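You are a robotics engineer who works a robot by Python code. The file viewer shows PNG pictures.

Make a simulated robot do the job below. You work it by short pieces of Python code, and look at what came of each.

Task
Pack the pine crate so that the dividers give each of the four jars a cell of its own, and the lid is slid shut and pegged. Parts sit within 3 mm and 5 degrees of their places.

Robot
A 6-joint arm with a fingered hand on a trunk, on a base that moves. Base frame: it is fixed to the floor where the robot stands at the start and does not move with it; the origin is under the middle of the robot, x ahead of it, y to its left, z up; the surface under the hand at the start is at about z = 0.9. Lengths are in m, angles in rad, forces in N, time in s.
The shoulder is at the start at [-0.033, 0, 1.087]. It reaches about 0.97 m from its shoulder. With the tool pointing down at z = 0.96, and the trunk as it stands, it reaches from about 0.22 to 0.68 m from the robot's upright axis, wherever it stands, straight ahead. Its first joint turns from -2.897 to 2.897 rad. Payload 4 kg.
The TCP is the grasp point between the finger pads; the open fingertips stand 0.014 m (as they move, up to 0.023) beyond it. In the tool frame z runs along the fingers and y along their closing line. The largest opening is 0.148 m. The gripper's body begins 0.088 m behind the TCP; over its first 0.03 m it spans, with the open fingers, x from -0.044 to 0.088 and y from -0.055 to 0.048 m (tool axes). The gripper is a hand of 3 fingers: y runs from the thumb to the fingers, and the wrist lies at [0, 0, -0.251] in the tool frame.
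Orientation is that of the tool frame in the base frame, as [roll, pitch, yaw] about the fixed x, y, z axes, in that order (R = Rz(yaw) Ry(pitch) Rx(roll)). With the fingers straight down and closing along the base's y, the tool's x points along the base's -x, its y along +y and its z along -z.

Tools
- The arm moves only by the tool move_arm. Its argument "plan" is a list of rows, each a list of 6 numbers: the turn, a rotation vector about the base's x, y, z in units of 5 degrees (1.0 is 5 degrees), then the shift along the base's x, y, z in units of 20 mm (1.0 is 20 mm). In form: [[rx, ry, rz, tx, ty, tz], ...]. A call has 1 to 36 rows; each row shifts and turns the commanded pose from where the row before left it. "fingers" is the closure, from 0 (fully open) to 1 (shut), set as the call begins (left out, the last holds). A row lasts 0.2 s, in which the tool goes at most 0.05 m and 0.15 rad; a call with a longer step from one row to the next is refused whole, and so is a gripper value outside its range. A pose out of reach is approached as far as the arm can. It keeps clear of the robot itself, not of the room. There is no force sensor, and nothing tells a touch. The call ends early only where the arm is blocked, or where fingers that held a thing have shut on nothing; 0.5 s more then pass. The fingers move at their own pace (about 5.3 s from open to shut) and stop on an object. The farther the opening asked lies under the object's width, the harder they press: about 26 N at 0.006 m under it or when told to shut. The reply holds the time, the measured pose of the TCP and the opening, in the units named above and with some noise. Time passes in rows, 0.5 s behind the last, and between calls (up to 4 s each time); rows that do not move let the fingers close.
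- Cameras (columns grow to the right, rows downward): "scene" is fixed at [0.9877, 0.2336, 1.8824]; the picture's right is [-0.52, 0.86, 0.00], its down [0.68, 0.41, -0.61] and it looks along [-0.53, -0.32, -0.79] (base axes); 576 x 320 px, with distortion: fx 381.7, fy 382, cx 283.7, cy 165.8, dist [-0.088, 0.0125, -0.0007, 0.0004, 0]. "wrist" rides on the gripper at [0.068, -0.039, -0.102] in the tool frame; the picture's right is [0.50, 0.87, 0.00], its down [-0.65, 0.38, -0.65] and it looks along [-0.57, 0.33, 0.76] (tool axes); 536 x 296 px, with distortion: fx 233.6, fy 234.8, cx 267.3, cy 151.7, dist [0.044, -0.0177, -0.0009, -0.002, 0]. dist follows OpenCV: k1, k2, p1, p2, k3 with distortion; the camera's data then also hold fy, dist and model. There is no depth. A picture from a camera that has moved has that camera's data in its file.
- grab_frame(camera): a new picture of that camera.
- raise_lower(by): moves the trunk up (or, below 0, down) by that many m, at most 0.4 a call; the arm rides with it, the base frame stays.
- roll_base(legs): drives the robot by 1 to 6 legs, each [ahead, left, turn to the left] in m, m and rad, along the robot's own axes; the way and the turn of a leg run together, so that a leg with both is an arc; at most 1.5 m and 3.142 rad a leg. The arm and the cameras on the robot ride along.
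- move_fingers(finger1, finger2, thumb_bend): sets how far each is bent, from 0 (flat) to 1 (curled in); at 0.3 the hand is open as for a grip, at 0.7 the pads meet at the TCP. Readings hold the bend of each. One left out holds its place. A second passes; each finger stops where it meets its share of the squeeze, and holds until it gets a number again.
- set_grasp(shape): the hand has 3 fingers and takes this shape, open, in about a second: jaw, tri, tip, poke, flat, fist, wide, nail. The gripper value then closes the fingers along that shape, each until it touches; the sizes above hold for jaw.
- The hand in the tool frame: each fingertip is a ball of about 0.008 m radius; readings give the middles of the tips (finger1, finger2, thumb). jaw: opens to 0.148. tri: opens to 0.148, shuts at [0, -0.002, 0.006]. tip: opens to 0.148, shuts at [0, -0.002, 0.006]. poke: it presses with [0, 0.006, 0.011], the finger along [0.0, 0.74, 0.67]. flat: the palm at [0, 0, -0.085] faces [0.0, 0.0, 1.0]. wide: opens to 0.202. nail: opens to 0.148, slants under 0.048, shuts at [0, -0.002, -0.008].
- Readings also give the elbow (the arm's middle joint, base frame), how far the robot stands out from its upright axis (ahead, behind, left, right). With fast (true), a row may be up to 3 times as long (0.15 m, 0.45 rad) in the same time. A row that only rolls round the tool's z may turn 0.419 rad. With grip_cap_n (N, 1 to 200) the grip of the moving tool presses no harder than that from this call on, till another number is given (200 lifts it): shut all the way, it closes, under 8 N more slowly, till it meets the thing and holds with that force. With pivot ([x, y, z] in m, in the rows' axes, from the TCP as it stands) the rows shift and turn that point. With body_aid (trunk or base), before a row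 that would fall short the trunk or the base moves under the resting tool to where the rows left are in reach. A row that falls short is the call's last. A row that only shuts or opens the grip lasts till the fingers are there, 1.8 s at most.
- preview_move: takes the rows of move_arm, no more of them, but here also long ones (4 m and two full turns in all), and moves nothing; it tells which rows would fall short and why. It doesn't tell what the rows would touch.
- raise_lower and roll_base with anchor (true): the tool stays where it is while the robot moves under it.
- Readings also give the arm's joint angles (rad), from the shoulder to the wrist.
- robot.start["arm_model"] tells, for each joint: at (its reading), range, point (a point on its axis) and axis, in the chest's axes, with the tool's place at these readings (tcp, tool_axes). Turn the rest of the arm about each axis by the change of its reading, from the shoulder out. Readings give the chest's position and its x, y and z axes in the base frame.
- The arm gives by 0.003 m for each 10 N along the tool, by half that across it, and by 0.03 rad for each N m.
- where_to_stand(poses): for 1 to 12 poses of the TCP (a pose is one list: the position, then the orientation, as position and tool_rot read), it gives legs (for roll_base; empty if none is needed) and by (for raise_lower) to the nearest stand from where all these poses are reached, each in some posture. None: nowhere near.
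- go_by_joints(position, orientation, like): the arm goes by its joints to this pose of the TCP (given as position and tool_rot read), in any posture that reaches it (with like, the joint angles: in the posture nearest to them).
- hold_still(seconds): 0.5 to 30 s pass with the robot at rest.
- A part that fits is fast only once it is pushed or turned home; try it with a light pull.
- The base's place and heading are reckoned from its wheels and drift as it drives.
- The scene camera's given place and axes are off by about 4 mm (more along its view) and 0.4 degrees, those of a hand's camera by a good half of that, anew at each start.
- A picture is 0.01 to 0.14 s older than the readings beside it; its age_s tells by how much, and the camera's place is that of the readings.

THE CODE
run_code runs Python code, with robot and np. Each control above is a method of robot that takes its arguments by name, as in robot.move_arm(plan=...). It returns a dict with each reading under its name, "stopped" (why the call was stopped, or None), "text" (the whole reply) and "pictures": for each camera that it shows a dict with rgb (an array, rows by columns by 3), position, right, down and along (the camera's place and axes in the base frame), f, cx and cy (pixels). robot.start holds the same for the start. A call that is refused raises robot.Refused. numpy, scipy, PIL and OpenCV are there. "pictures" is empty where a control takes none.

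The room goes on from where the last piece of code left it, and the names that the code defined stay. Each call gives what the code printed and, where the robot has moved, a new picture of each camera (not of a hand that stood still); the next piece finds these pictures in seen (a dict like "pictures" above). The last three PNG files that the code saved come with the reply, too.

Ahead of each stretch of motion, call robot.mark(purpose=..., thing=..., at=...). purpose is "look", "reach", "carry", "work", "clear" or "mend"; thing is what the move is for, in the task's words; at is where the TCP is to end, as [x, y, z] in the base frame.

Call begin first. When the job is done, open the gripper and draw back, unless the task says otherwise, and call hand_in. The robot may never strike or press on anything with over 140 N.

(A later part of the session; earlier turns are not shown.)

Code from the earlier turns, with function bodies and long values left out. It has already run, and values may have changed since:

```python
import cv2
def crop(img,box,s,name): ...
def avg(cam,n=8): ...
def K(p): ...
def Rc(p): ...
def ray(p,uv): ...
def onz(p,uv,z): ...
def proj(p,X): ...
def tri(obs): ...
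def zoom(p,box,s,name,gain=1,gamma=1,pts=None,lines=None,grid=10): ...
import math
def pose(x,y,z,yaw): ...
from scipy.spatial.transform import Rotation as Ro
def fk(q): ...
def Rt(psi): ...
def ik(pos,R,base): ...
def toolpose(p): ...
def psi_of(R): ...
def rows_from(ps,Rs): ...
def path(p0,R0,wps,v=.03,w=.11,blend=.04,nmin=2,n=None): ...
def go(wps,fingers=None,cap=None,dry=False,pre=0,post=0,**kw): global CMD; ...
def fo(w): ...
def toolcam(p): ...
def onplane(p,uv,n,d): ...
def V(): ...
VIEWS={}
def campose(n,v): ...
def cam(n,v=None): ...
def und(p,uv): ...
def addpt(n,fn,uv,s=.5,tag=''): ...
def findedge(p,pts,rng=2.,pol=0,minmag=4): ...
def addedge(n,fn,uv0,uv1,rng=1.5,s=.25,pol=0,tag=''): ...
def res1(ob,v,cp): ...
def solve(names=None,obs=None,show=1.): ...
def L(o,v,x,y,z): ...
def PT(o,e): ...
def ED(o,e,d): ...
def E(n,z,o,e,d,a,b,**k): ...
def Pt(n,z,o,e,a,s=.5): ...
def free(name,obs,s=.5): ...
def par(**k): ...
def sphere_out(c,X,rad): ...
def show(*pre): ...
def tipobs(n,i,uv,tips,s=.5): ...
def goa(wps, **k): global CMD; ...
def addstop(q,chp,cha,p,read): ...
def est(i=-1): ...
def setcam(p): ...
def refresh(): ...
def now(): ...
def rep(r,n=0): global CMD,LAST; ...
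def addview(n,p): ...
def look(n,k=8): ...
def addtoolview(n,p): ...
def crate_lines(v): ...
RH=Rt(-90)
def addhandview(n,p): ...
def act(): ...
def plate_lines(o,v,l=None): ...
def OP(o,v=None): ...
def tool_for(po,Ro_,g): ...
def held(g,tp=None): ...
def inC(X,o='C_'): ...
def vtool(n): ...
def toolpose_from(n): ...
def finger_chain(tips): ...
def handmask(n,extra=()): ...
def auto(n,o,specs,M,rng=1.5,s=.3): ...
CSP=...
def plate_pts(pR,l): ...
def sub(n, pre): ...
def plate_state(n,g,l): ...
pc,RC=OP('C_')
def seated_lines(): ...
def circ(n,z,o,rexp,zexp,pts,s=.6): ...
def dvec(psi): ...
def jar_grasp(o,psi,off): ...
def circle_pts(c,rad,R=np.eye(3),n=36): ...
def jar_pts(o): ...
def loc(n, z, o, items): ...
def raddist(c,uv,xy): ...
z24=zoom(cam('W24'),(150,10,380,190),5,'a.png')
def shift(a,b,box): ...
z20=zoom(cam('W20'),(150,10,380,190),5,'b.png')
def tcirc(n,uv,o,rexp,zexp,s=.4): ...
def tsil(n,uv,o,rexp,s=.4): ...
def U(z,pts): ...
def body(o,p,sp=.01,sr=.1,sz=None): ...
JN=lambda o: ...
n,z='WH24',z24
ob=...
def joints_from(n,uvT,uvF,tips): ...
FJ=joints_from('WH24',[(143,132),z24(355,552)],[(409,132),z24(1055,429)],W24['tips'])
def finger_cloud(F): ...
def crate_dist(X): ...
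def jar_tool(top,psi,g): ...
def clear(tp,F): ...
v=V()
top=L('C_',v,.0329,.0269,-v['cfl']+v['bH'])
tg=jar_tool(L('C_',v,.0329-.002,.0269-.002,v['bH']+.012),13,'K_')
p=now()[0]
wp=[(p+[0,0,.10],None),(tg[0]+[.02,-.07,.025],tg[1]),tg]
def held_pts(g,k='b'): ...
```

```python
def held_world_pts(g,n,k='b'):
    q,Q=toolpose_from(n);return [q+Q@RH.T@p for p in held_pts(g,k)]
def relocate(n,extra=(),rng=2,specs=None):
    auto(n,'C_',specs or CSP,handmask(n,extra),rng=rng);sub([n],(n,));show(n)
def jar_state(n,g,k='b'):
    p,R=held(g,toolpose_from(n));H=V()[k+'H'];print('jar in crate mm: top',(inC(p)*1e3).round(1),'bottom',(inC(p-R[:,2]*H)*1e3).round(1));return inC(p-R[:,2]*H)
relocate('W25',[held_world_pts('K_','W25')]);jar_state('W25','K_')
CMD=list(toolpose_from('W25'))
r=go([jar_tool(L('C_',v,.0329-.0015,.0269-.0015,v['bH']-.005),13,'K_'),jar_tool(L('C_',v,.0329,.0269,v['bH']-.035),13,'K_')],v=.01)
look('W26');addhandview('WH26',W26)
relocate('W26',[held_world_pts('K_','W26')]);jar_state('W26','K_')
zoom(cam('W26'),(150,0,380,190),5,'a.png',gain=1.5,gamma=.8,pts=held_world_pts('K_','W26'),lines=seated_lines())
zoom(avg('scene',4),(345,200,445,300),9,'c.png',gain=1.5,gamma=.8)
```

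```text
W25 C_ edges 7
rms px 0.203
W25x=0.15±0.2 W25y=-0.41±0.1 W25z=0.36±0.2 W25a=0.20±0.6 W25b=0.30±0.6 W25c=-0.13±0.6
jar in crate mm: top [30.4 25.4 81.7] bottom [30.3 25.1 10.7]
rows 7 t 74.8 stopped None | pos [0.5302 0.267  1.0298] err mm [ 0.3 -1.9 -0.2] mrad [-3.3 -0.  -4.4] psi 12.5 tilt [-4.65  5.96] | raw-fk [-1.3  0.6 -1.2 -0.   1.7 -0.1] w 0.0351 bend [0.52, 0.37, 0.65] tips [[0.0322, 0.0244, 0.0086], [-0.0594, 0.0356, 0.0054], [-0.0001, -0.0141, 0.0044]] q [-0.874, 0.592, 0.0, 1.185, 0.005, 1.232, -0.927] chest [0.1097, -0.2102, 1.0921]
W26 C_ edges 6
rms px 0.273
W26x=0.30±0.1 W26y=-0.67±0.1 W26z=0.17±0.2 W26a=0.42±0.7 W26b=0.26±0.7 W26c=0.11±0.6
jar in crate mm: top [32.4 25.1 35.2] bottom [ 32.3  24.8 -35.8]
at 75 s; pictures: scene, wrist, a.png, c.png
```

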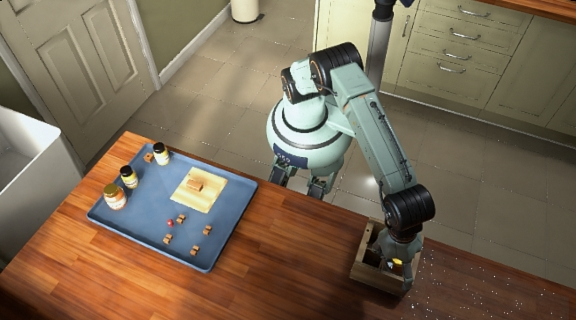

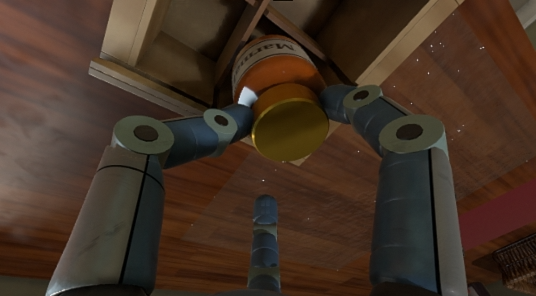

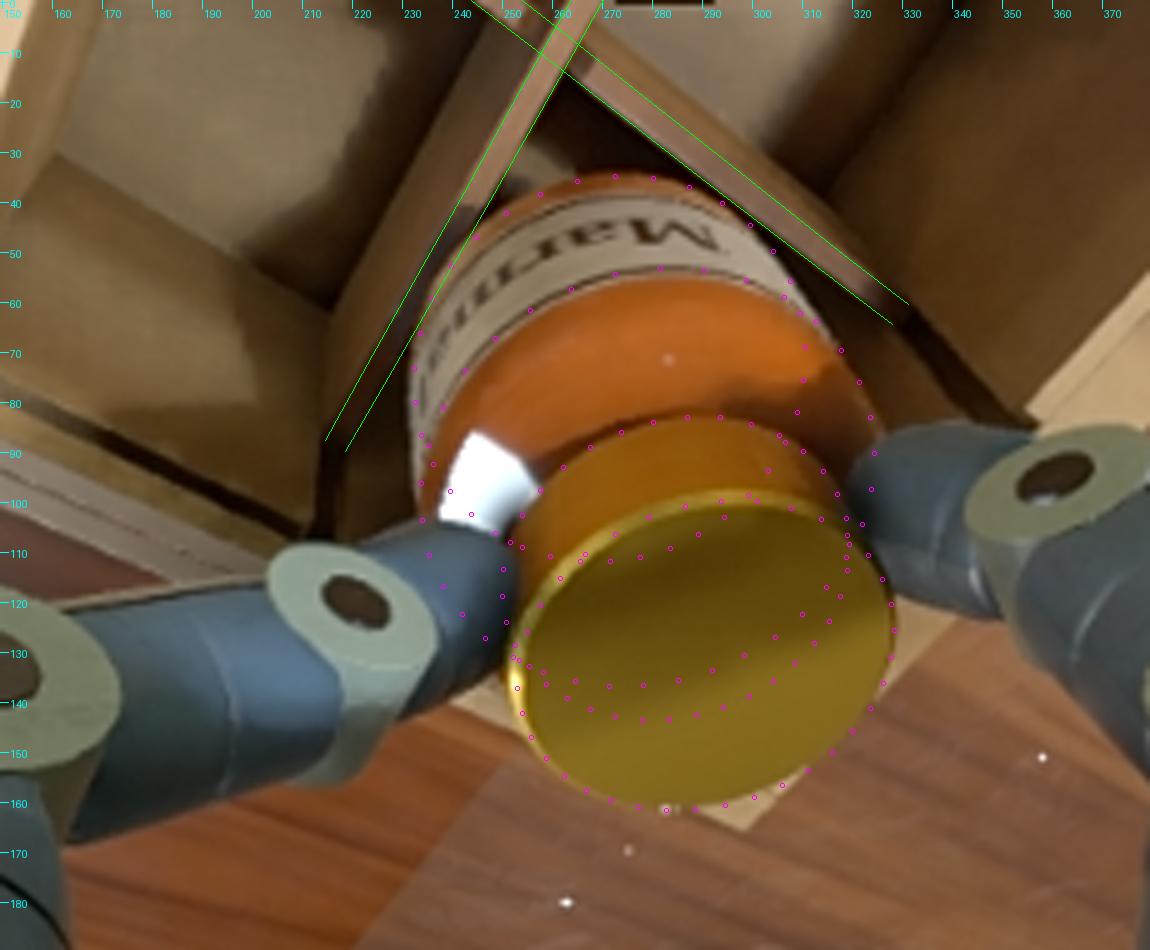

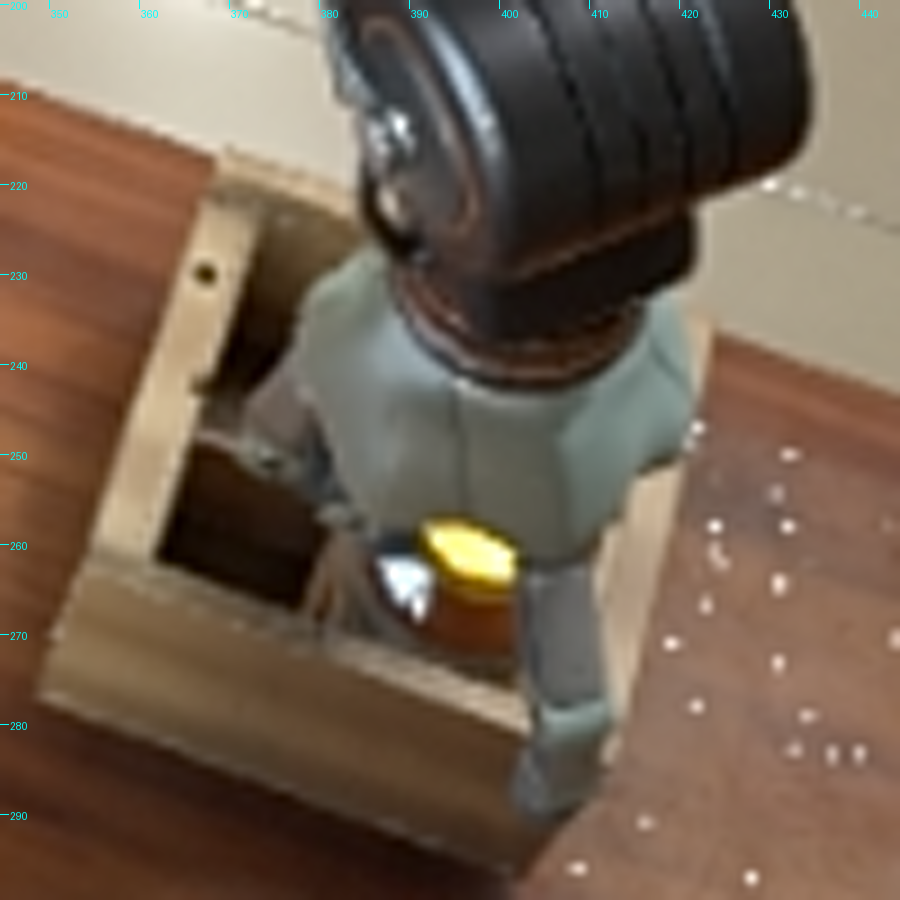

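```python
r=go([(CMD[0]+RC@[.0005,.002,-.001],None),(CMD[0]+RC@[.0005,.002,-.016],None)],v=.0035,blend=.0005)
look('W27');relocate('W27',[held_world_pts('K_','W27')]);b=jar_state('W27','K_')
print(shift(W26,W27,(260,45,305,75)),shift(W26,W27,(250,95,332,160)))
zoom(cam('W27'),(150,0,380,190),5,'a.png',gain=1.5,gamma=.8,pts=held_world_pts('K_','W27'),lines=seated_lines())
```

```text
rows 8 t 76.8 stopped None | pos [0.5305 0.2694 1.014 ] err mm [ 0.4 -1.6 -0.1] mrad [-3.2 -0.3 -3.5] psi 12.55 tilt [-4.64  5.96] | raw-fk [-0.4  0.7 -1.3  0.7  1.3  0.4] w 0.0351 bend [0.52, 0.37, 0.65] tips [[0.0322, 0.0244, 0.0086], [-0.0594, 0.0356, 0.0054], [-0.0001, -0.0141, 0.0044]] q [-0.873, 0.609, 0.0, 1.201, 0.005, 1.199, -0.929] chest [0.1097, -0.2102, 1.0921]
W27 C_ edges 8
rms px 0.332
W27x=-0.04±0.1 W27y=-0.68±0.1 W27z=0.14±0.1 W27a=0.10±0.7 W27b=-0.04±0.7 W27c=-0.06±0.6
jar in crate mm: top [33.2 27.1 19.4] bottom [ 33.2  26.9 -51.7]
[-0.0821  0.0383] [ 0.2999 -0.5308]
at 77 s; pictures: scene, wrist, a.png
```

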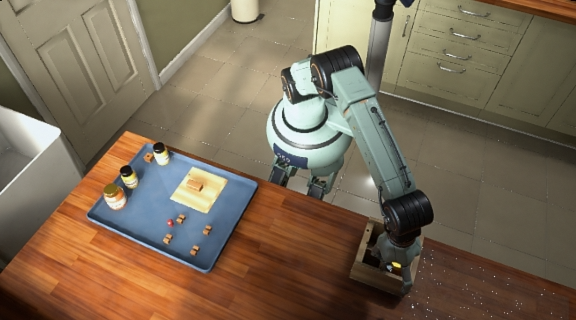

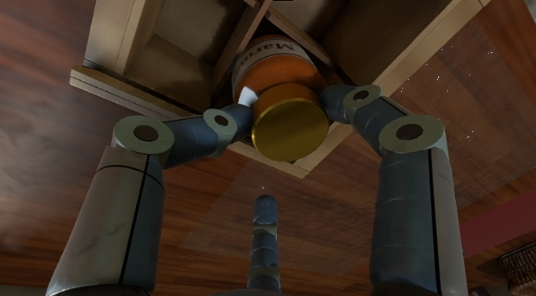

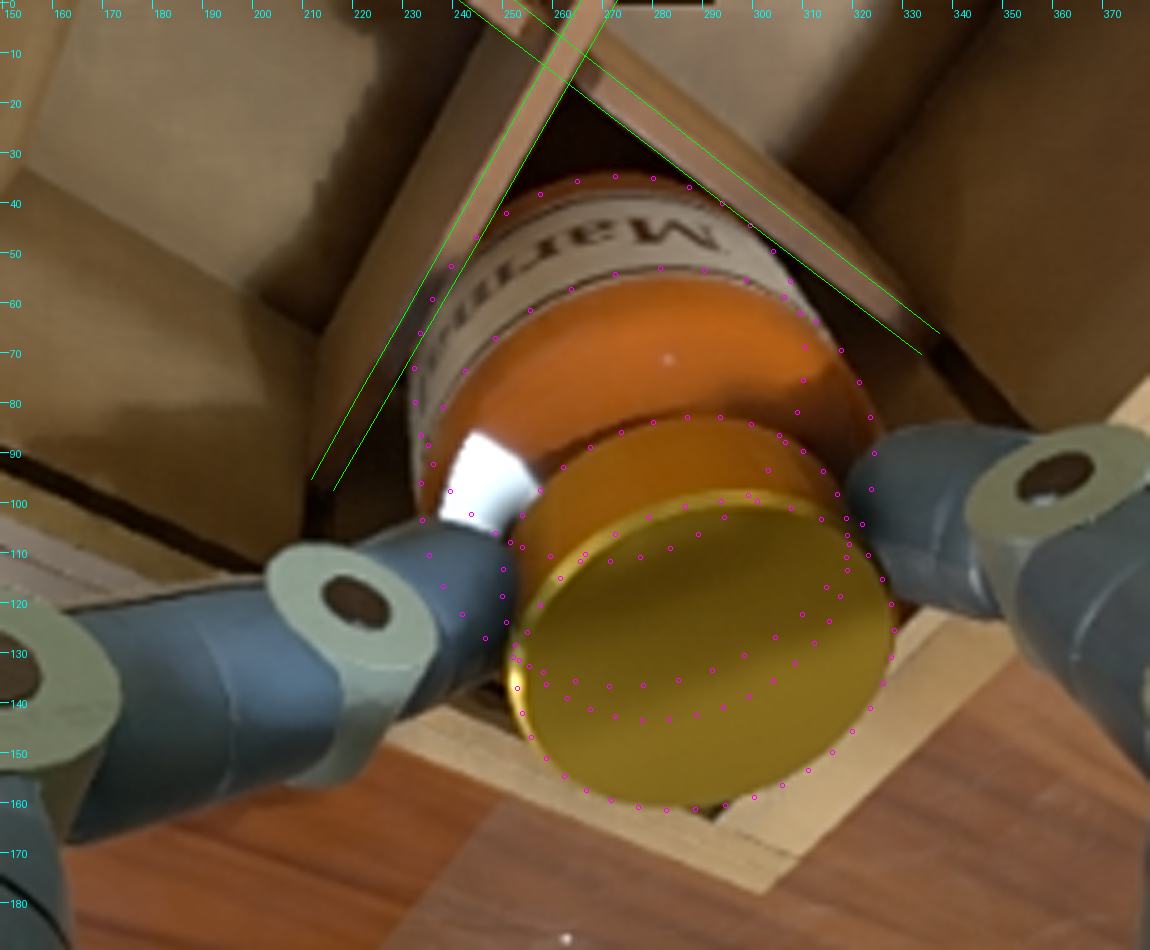

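```python
r=go([(CMD[0]+[0,0,-.0905-b[2]],None)],v=.007)
look('W28');relocate('W28',[held_world_pts('K_','W28')],rng=3);b=jar_state('W28','K_')
print(shift(W27,W28,(270,85,310,110)))
robot.mark(purpose="clear",thing="first marmalade jar",at=(CMD[0]+[0,0,.06]).tolist())
r=rep(robot.move_fingers(finger1=.48,thumb_bend=.60))
look('W29')
zoom(cam('W29'),(120,0,420,220),4,'a.png',gain=1.5,gamma=.8,pts=held_world_pts('K_','W28'),lines=seated_lines())
```

```text
rows 9 t 78.8 stopped None | pos [0.5303 0.2699 0.9762] err mm [ 0.1 -1.1  1. ] mrad [-3.6  0.9 -3.6] psi 12.53 tilt [-4.71  5.94] | raw-fk [ 0.3  0.2 -0.5  0.4  1.4 -0.2] w 0.0351 bend [0.52, 0.37, 0.65] tips [[0.0322, 0.0244, 0.0086], [-0.0594, 0.0356, 0.0054], [-0.0001, -0.0141, 0.0044]] q [-0.866, 0.642, 0.0, 1.253, 0.007, 1.115, -0.937] chest [0.1097, -0.2101, 1.0921]
W28 C_ edges 12
  res W28 C_0,cvp,0x [-0.83 -0.61]
  res W28 C_0,-cvm,-clowx [0.54 0.89]
  res W28 C_ciu,0,0y [1.06 0.99]
rms px 0.458
W28x=-0.42±0.1 W28y=-0.55±0.1 W28z=0.03±0.1 W28a=-0.58±0.6 W28b=-0.39±0.7 W28c=-0.14±0.5
jar in crate mm: top [ 33.3  27.3 -18.3] bottom [ 33.3  27.1 -89.3]
[0.1    0.3046]
rows 0 t 80.1 stopped None | pos [0.5301 0.2702 0.9764] err mm [-0.1 -0.8  1.2] mrad [-1.6  1.6 -4.5] psi 12.48 tilt [-4.74  6.05] | raw-fk [ 0.6 -0.2 -0.8 -0.7  1.1  0.7] w 0.051 bend [0.48, 0.32, 0.6] tips [[0.0427, 0.0247, 0.0073], [-0.0676, 0.0386, 0.0063], [0.0001, -0.0264, 0.0063]] q [-0.866, 0.642, 0.0, 1.253, 0.009, 1.114, -0.937] chest [0.1096, -0.2103, 1.0921]
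at 80 s; pictures: scene, wrist, a.png
```

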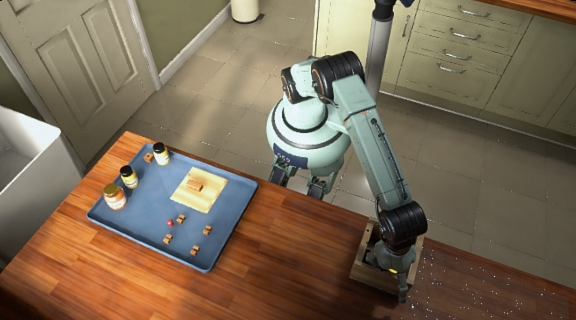

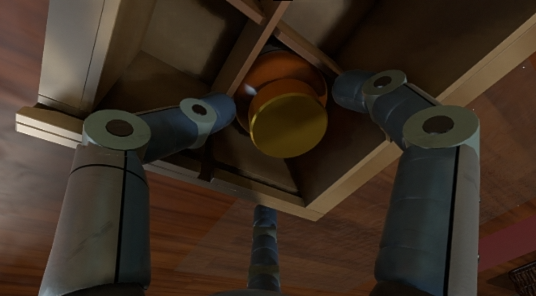

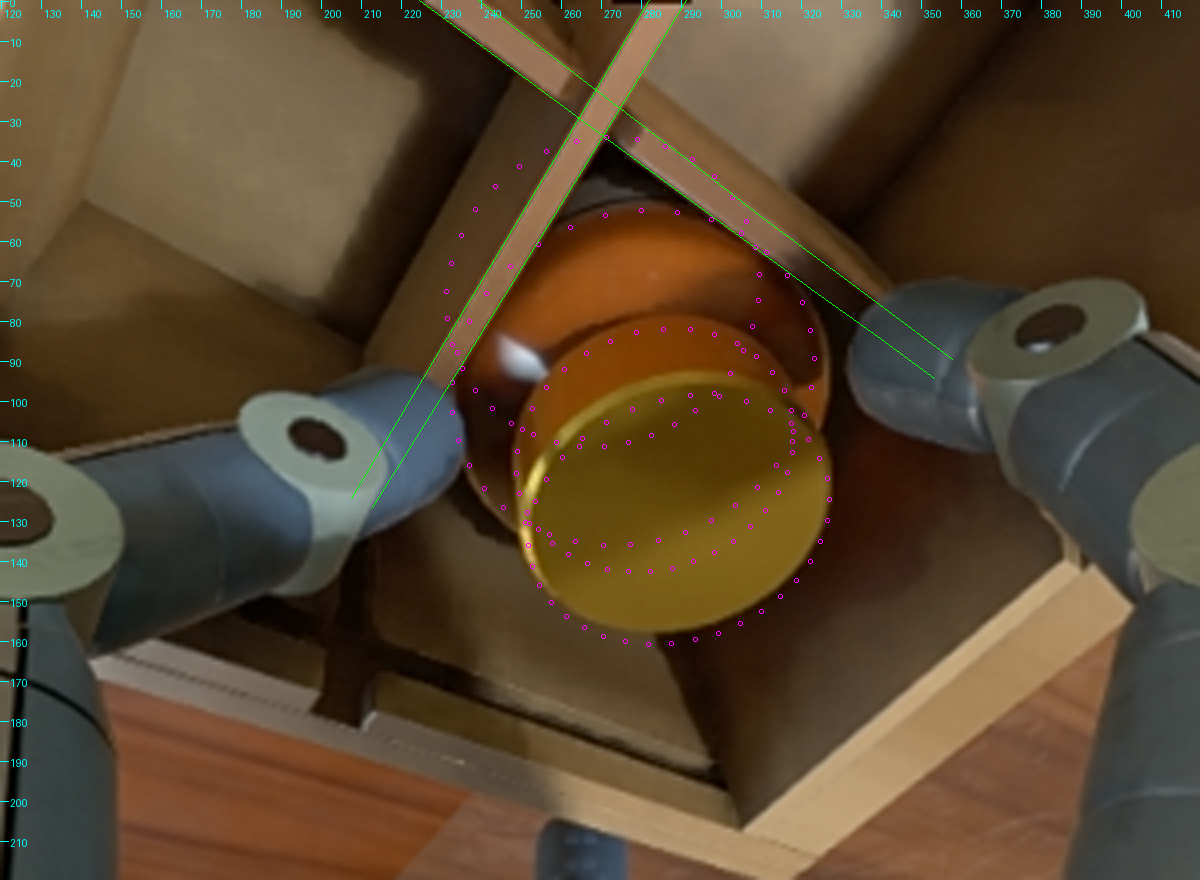

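```python
z29=zoom(cam('W29'),(120,0,420,220),4,'a.png')
body('P1',L('C_',v,.0329,.0269,-.019),sr=.002,sz=.002)
solve(JN('P1'),[tcirc('W29',U(z29,[(520,510),(545,590),(600,626),(660,634),(750,607),(812,545),(831,480)]),'P1','bF','0'),tcirc('W29',U(z29,[(680,314),(750,330),(600,333),(545,378)]),'P1','bC','-bc'),tcirc('W29',U(z29,[(640,199),(590,211)]),'P1','bL','-bl1')]);print(inC(OP('P1')[0])*1e3)
def jar_grasp2(o,psi,cx,cy):
    v=V();H=v['bH'] if o[0]=='R' else v['mH']
    return np.array([v[o+'x'],v[o+'y'],v['trz']+H-.0005])-Rt(psi)@RH.T@[cx,cy,0]
p=CMD[0]
r=go([(p+[0,0,.05],None)],v=.02)
g=jar_grasp2('R2',10,.006,.0125)
robot.mark(purpose="reach",thing="second marmalade jar",at=g.tolist())
r=goa([(p+[.005,-.03,.085],None),(g+[-.005,0.02,.07],Rt(10)),(g+[0,0,.03],Rt(10))],v=.04,blend=.06)
look('W30')
z30=zoom(cam('W30'),(170,10,350,170),6,'a.png',pts=jar_pts('R2'))
```

```text
res W29 P1bF0 [ 1.78  0.6   0.1  -0.11 -0.25 -0.31]
  res W29 P1bC-bc [ 0.51  1.91 -0.13 -0.49]
rms px 0.84
[ 32.1352  26.2179 -18.7305]
rows 4 t 81.3 stopped None | pos [0.5313 0.2692 1.0256] err mm [ 1.1 -1.8  0.4] mrad [-1.7  1.2 -3. ] psi 12.57 tilt [-4.73  6.04] | raw-fk [ 0.7  0.2 -0.5  0.2  1.  -0.3] w 0.051 bend [0.48, 0.32, 0.6] tips [[0.0427, 0.0247, 0.0073], [-0.0676, 0.0386, 0.0063], [0.0001, -0.0264, 0.0063]] q [-0.874, 0.602, 0.0, 1.18, 0.007, 1.227, -0.929] chest [0.1096, -0.2103, 1.0921]
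rows 24 t 86.6 stopped None | pos [ 0.7393 -0.5288  1.0038] err mm [-0.8  0.5 -0.2] mrad [ 8.6 -0.2  8.8] psi 10.51 tilt [0.01 0.49] | raw-fk [-0.6 -0.7 -0.1 -2.4  0.3 -0.4] w 0.051 bend [0.48, 0.32, 0.6] tips [[0.0427, 0.0247, 0.0073], [-0.0676, 0.0386, 0.0063], [0.0001, -0.0264, 0.0063]] q [0.518, 0.843, 0.0, 0.719, 0.089, 1.443, -2.276] chest [0.1096, -0.2103, 1.0921]
at 87 s; pictures: scene, wrist, a.png
```

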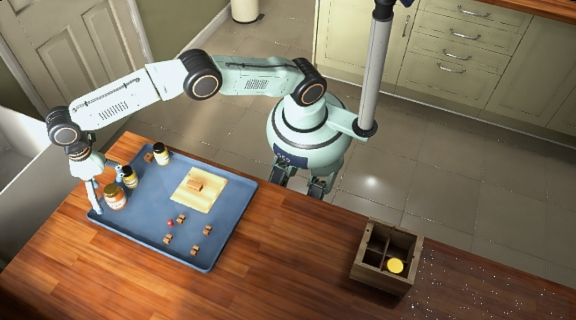

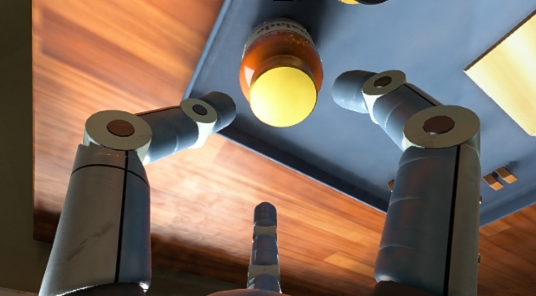

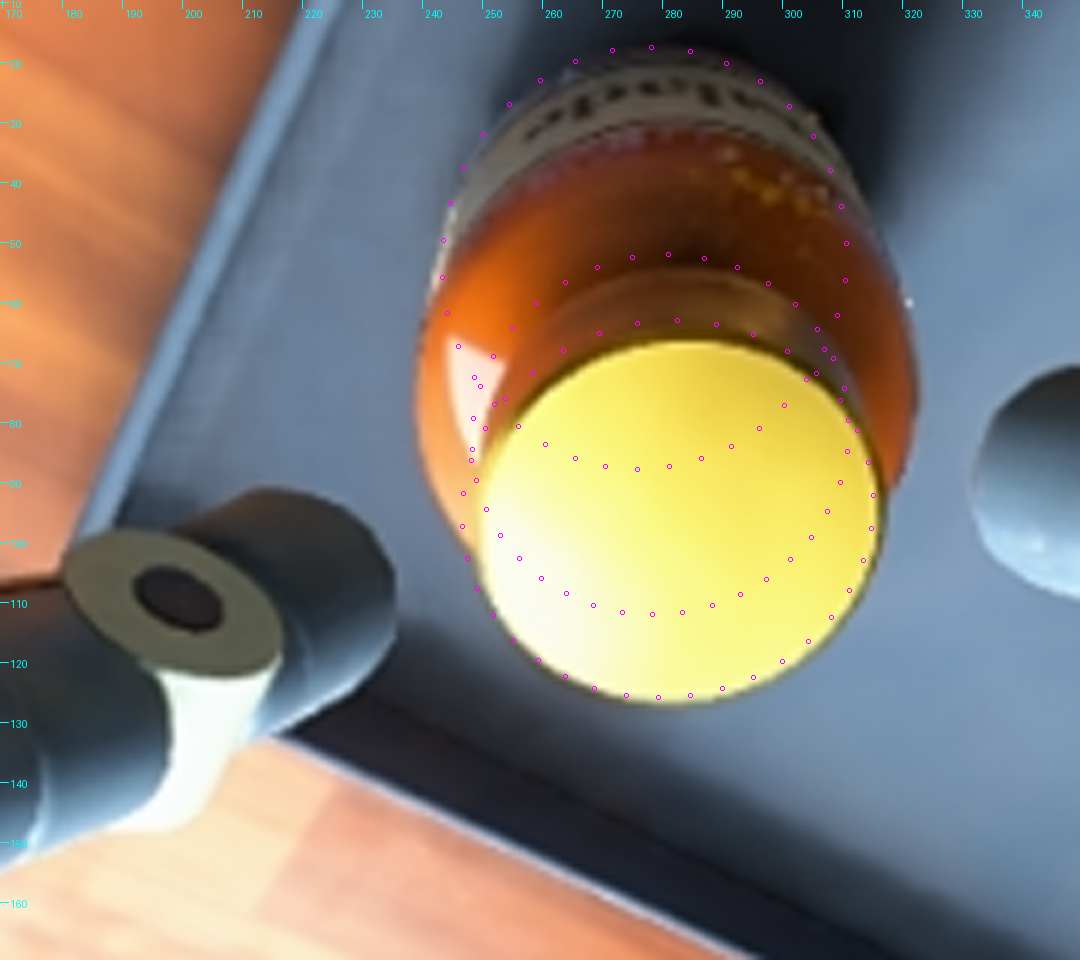

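```python
loc('W30',z30,'R2',[('bF','trz+bH',[(478,530),(510,630),(580,688),(670,705),(770,680),(850,610),(880,510),(845,415),(770,357),(685,340),(590,365),(515,430)])])
g1=jar_grasp2('R2',10,.004,.011);g=jar_grasp2('R2',10,.0003,.0097)
r=goa([(g1+[0,0,.004],Rt(10)),(g+[0,0,-.001],Rt(10))],v=.01,blend=.006)
q,Q=now();v=V();print(RH@Q.T@(np.array([v['R2x'],v['R2y'],.9745])-q))
look('W31')
r=rep(robot.move_fingers(finger1=.62))
look('W32')
z32=zoom(cam('W32'),(150,0,380,180),5,'a.png',pts=jar_pts('R2'))
```

```text
rms px 0.239
R2x=727.12±0.2 R2y=-523.62±0.2
rows 5 t 87.9 stopped None | pos [ 0.7363 -0.5232  0.9745] err mm [-0.4 -1.   1.4] mrad [-0.7 -5.9 -1.1] psi 9.94 tilt [ 0.34 -0.04] | raw-fk [ 0.2  1.1 -0.5 -1.  -0.3  2.5] w 0.0511 bend [0.48, 0.32, 0.6] tips [[0.0427, 0.0247, 0.0073], [-0.0676, 0.0386, 0.0063], [0.0001, -0.0264, 0.0063]] q [0.508, 0.817, 0.0, 0.853, 0.084, 1.325, -2.264] chest [0.1096, -0.2103, 1.0921]
[0.0012 0.0091 0.0001]
rows 0 t 89.0 stopped None | pos [ 0.736  -0.5227  0.9751] err mm [-0.7 -0.5  2. ] mrad [-0.8 -6.1  0.2] psi 10.01 tilt [ 0.35 -0.05] | raw-fk [ 0.4  1.1 -0.8 -0.7  0.1  1.7] w 0.0377 bend [0.56, 0.32, 0.6] tips [[0.0278, 0.0172, 0.0082], [-0.0676, 0.0386, 0.0063], [-0.0005, -0.0279, 0.007]] q [0.508, 0.815, 0.0, 0.855, 0.084, 1.325, -2.265] chest [0.1094, -0.2102, 1.0921]
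at 89 s; pictures: scene, wrist, a.png
```

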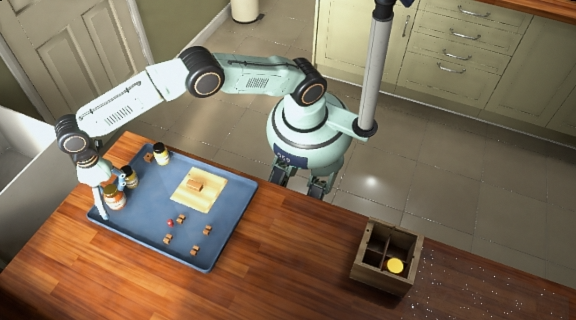

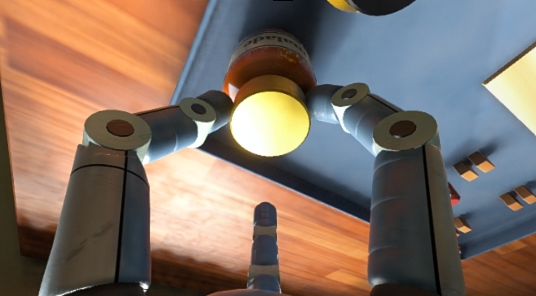

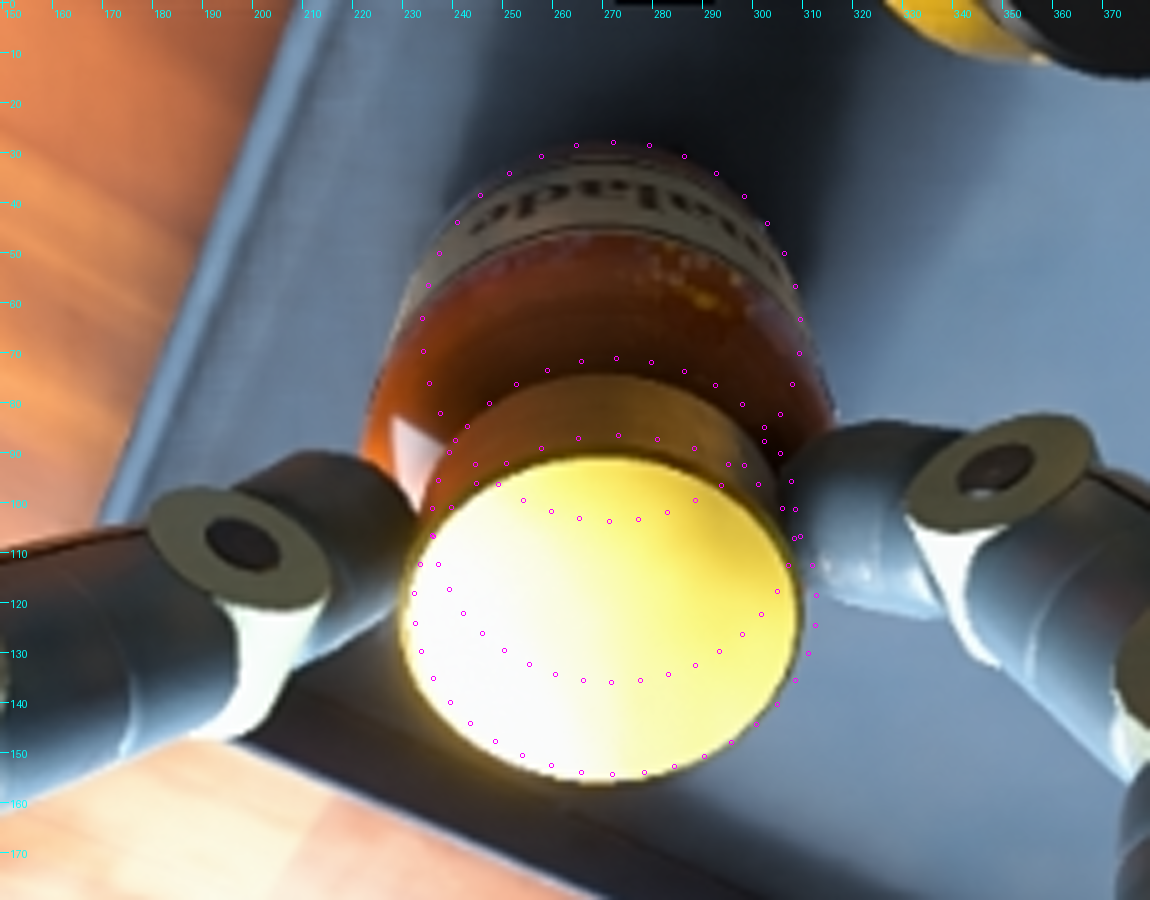

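```python
v=V();cell=L('C_',v,-.0329,.0269,-.019)
robot.mark(purpose="carry",thing="second marmalade jar",at=cell.tolist())
r=go([(CMD[0]+[0,0,.018],None)],v=.006,pre=1)
look('W33');addhandview('WH33',W33);z33=zoom(cam('W33'),(150,0,380,180),5,'a.png',gain=1.2,gamma=.75)
```

```text
rows 6 t 90.4 stopped None | pos [ 0.7357 -0.5228  0.992 ] err mm [-1.1 -0.5  0.9] mrad [-4.1  0.6 -1.9] psi 9.89 tilt [-0.04 -0.24] | raw-fk [ 0.5  0.1 -0.1 -2.3 -0.1  1.3] w 0.0374 bend [0.56, 0.32, 0.59] tips [[0.0264, 0.0179, 0.0082], [-0.0676, 0.0386, 0.0063], [-0.0002, -0.0267, 0.0048]] q [0.508, 0.808, 0.0, 0.819, 0.077, 1.372, -2.258] chest [0.1097, -0.2104, 1.0921]
at 90 s; pictures: scene, wrist, a.png
```

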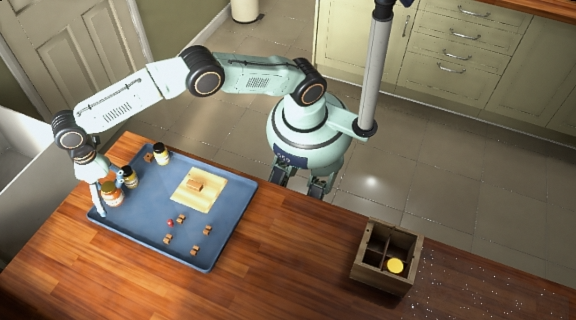

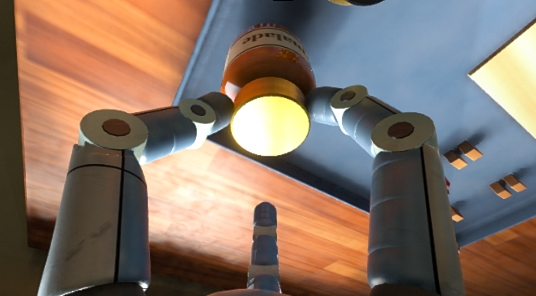

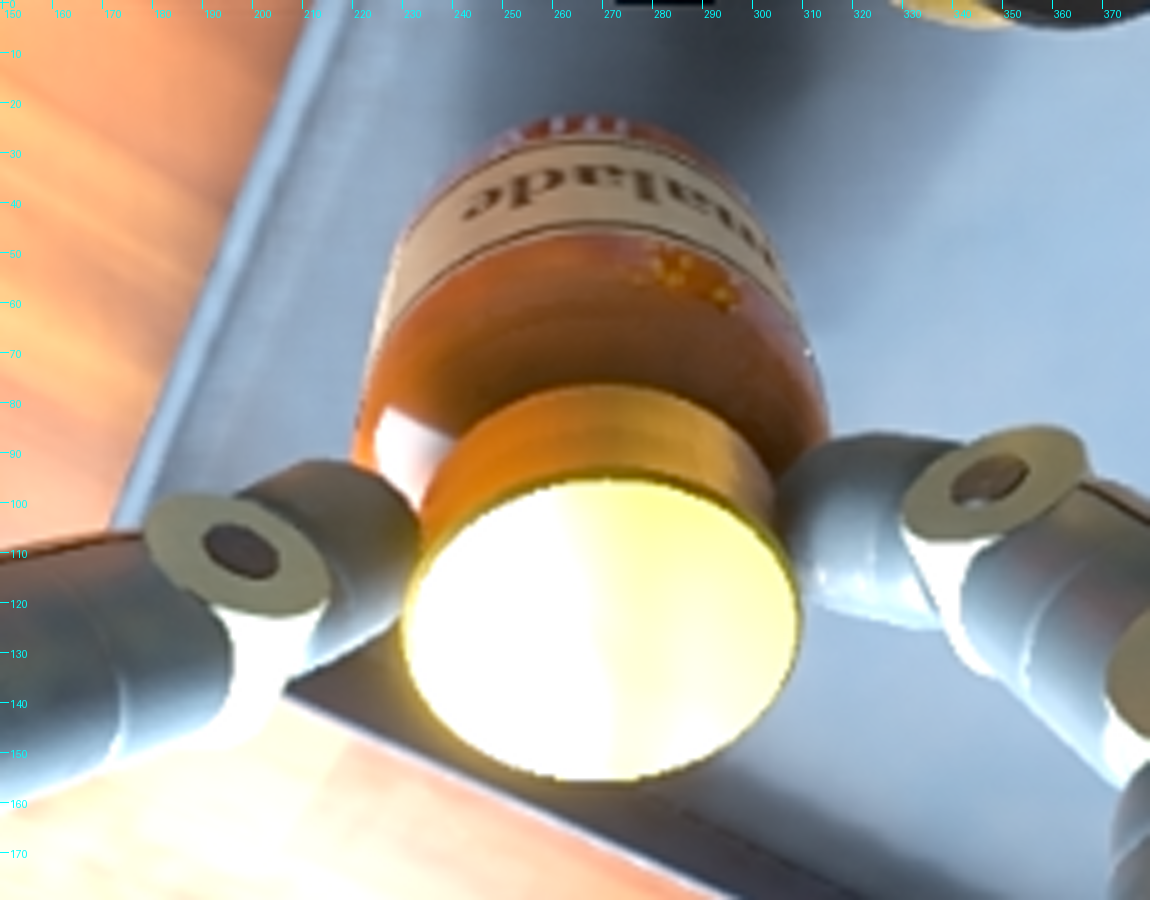

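```python
n,z='WH33',z33
body('K_',(.0,.007,0),sz=.003)
ob=[tcirc(n,U(z,[(404,625),(435,705),(510,763),(600,781),(690,762),(765,700),(797,620),(770,545),(700,495),(610,479),(520,497),(440,550)]),'K_','bF','0'),
tcirc(n,U(z,[(610,383),(690,400),(750,450),(520,403),(460,445)]),'K_','bC','-bc'),
tcirc(n,U(z,[(590,223),(680,237),(760,287),(500,243),(420,300)]),'K_','bL','-bl1'),
tcirc(n,U(z,[(590,138),(660,149),(720,187),(510,153),(440,203)]),'K_','bL','-bl2'),
tcirc(n,U(z,[(590,114),(660,127),(520,126)]),'K_','bB','-bH'),
tsil(n,U(z,[(390,265),(368,360),(780,255),(812,335)]),'K_','bL')]
solve(JN('K_'),ob);show('K_')
FJ=joints_from('WH33',[(116,127.5),z(242,552)],[(400,130),z(990,478)],W33['tips'])
v=V();top=L('C_',v,-.0329,.0269,-v['cfl']+v['bH'])
for psi in range(101,122,3): print(psi,clear(jar_tool(top,psi,'K_'),FJ))
tg=jar_tool(L('C_',v,-.0329+.002,.0269-.002,v['bH']+.012),110,'K_');print(tg[0],psi_of(tg[1]))
p=now()[0]
wp=[(p+[-.01,.01,.09],None),(tg[0]+[.03,-.08,.025],tg[1]),tg]
CMD=list(now());go(wp,v=.03,blend=.05,dry=True)
```

```text
res WH33 K_bF0 [ 1.39 -0.15 -0.03  0.19 -0.03 -1.1 ]
  res WH33 K_sil [0.18 0.68 0.06 1.23]
rms px 0.497
K_x=1.51±0.1 K_y=5.22±0.1 K_z=-1.48±0.3 K_th=0.00±0.0 K_rx=53.90±2.5 K_ry=66.48±2.6
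101 [14.9 -1.5]
104 [12.5  0.6]
107 [10.2  2.8]
110 [7.9 5. ]
113 [5.7 7.3]
116 [3.5 9.7]
119 [ 1.5 12.1]
[0.4558 0.2739 1.08  ] (np.float64(109.94), array([-4.63,  1.6 ]))
33 every row is in reach
fingertips at the last pose, as now bent (base frame): [[0.447, 0.244, 1.071], [0.395, 0.326, 1.08], [0.48, 0.284, 1.073]]
at 90 s; pictures: scene, wrist
```

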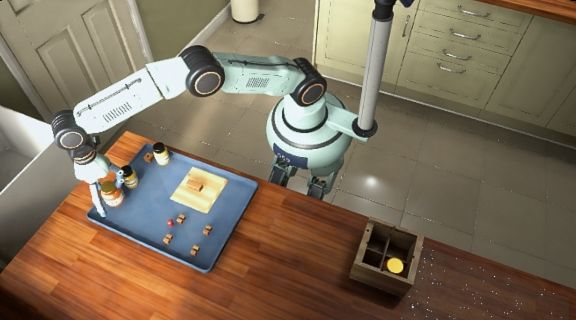

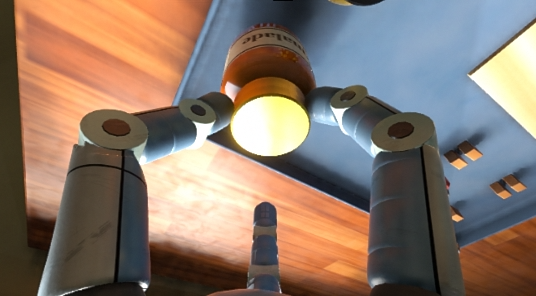

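```python
r=go(wp,v=.03,blend=.05)
look('W34');addhandview('WH34',W34)
z34=zoom(cam('WH34'),(150,0,380,190),5,'a.png',gain=1.3,gamma=.8,pts=held_pts('K_'))
zoom(cam('W34'),(100,0,450,250),3,'b.png',gain=1.3,gamma=.8,lines=crate_lines(V())+seated_lines())
```

```text
rows 33 t 97.6 stopped None | pos [0.4553 0.2753 1.0797] err mm [-0.5  1.4 -0.4] mrad [ 4.3  1.9 -0.1] psi 109.92 tilt [-4.74  1.84] | raw-fk [ 0.9  0.3 -0.8  1.8 -1.9  0.4] w 0.0374 bend [0.56, 0.32, 0.59] tips [[0.0264, 0.0179, 0.0082], [-0.0676, 0.0386, 0.0063], [-0.0002, -0.0267, 0.0048]] q [-1.018, 0.499, 0.0, 1.229, -0.052, 1.344, -2.463] chest [0.1097, -0.2102, 1.0921]
at 98 s; pictures: scene, wrist, a.png, b.png
```

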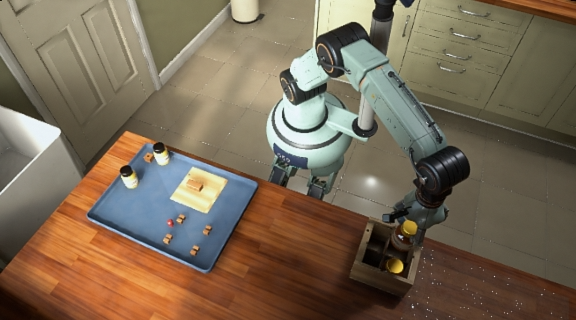

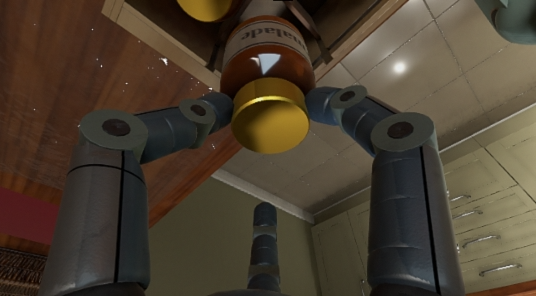

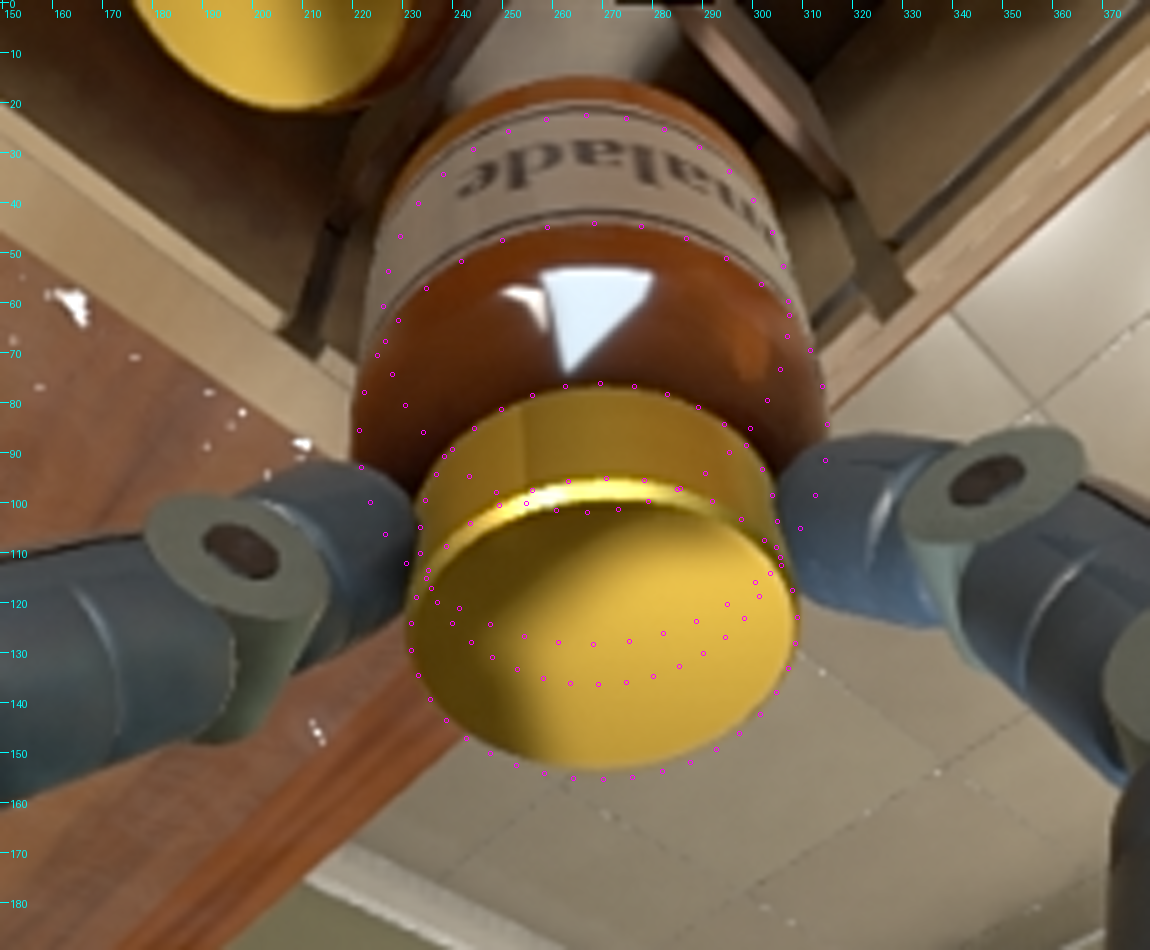

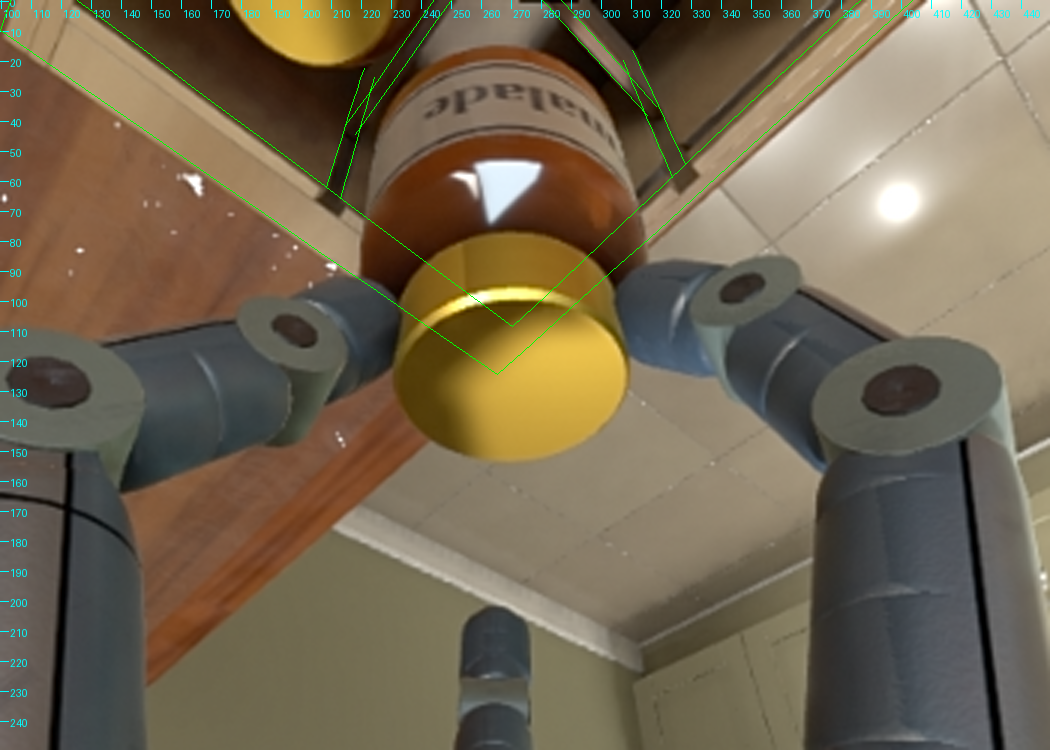

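```python
r=rep(robot.move_fingers(finger1=.65))
look('W35');addhandview('WH35',W35)
z35=zoom(cam('WH35'),(150,0,380,190),5,'a.png',gain=1.3,gamma=.8)
```

```text
rows 0 t 98.4 stopped None | pos [0.4559 0.2754 1.0796] err mm [ 0.1  1.4 -0.4] mrad [ 5.3 -1.   0.1] psi 109.94 tilt [-4.57  1.9 ] | raw-fk [ 0.2 -0.1 -0.7  0.9  0.3 -0.2] w 0.0278 bend [0.61, 0.32, 0.61] tips [[0.0209, 0.0119, 0.0071], [-0.0676, 0.0386, 0.0063], [-0.0001, -0.0258, 0.0064]] q [-1.018, 0.499, 0.0, 1.229, -0.054, 1.342, -2.463] chest [0.1096, -0.2103, 1.0921]
at 98 s; pictures: scene, wrist, a.png
```

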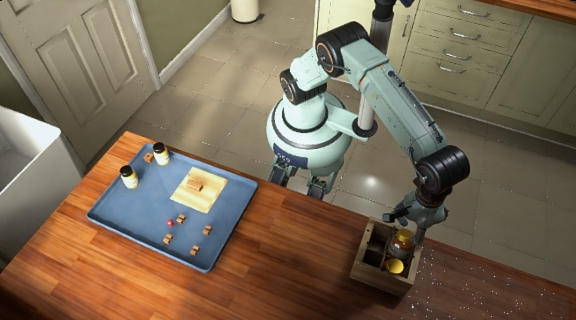

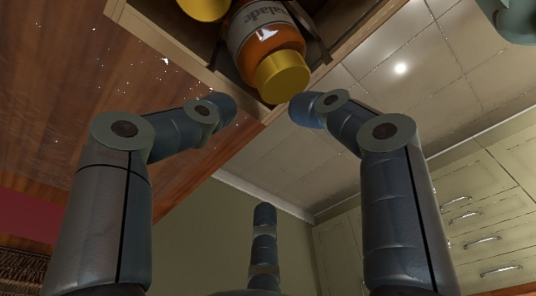

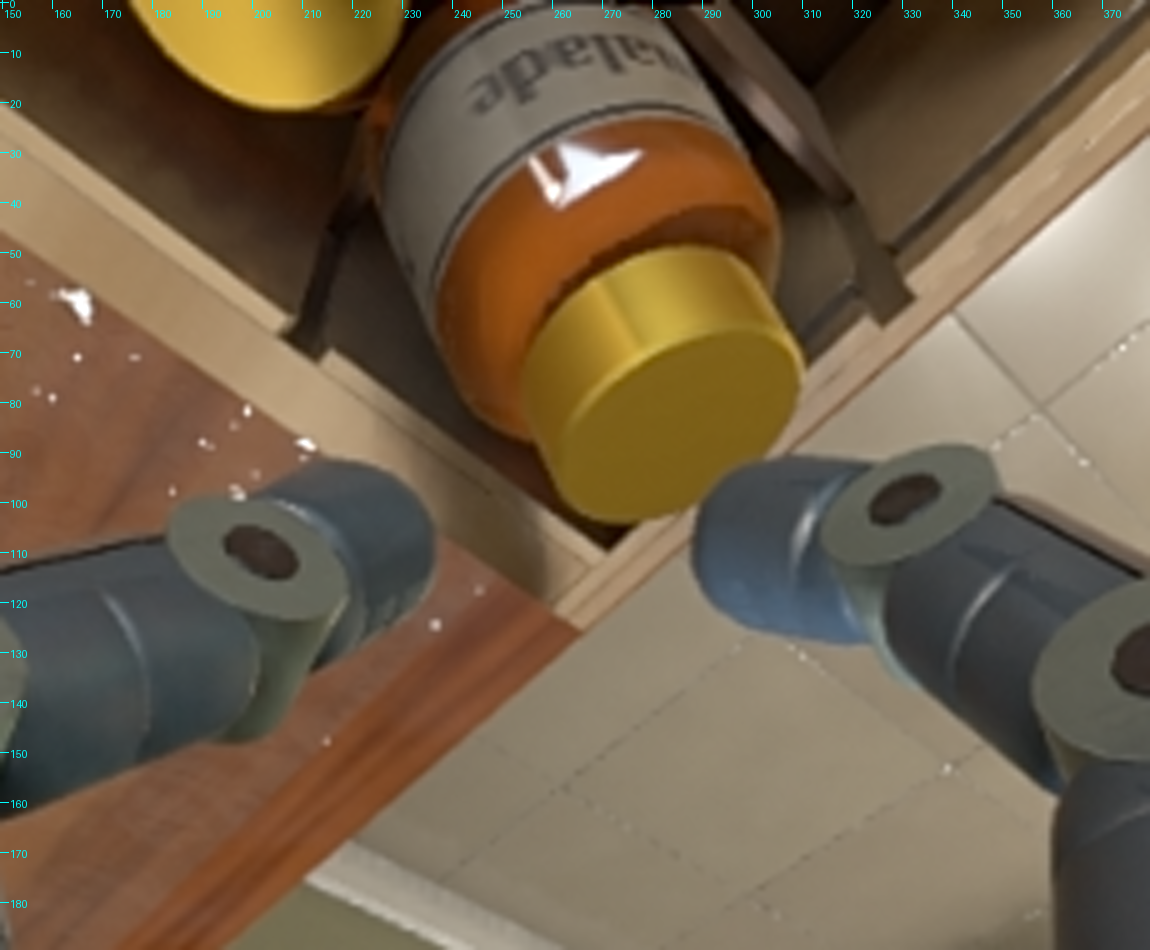

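```python
r=rep(robot.hold_still(seconds=1))
look('W36');relocate('W36',[[L('C_',v,-.04+a*.035,.03+b*.035,c) for a in(-1,1) for b in(-1,1) for c in(-.04,.03)]])
z36=zoom(cam('W36'),(180,0,350,135),7,'a.png',gain=1.4,gamma=.8)
S36=avg('scene',8);addview('S36',S36)
zs36=zoom(cam('S36'),(350,210,435,295),12,'c.png',gain=1.7,gamma=.8)
```

```text
rows 0 t 99.4 stopped None | pos [0.4559 0.2753 1.0796] err mm [ 0.1  1.4 -0.4] mrad [ 5.4 -1.   0.1] psi 109.94 tilt [-4.57  1.9 ] | raw-fk [ 0.2 -0.1 -0.8  0.7  0.5 -0.2] w 0.0279 bend [0.61, 0.32, 0.61] tips [[0.0217, 0.0114, 0.0074], [-0.0676, 0.0386, 0.0063], [-0.0001, -0.0258, 0.0064]] q [-1.018, 0.499, 0.0, 1.229, -0.054, 1.342, -2.463] chest [0.1096, -0.2103, 1.0921]
no edge W36 C_-cu,0,0y
W36 C_ edges 4
rms px 0.251
W36x=0.16±0.2 W36y=-0.95±0.2 W36z=-0.17±0.3 W36a=0.95±0.7 W36b=0.12±0.7 W36c=0.18±0.7
at 99 s; pictures: scene, wrist, a.png, c.png
```

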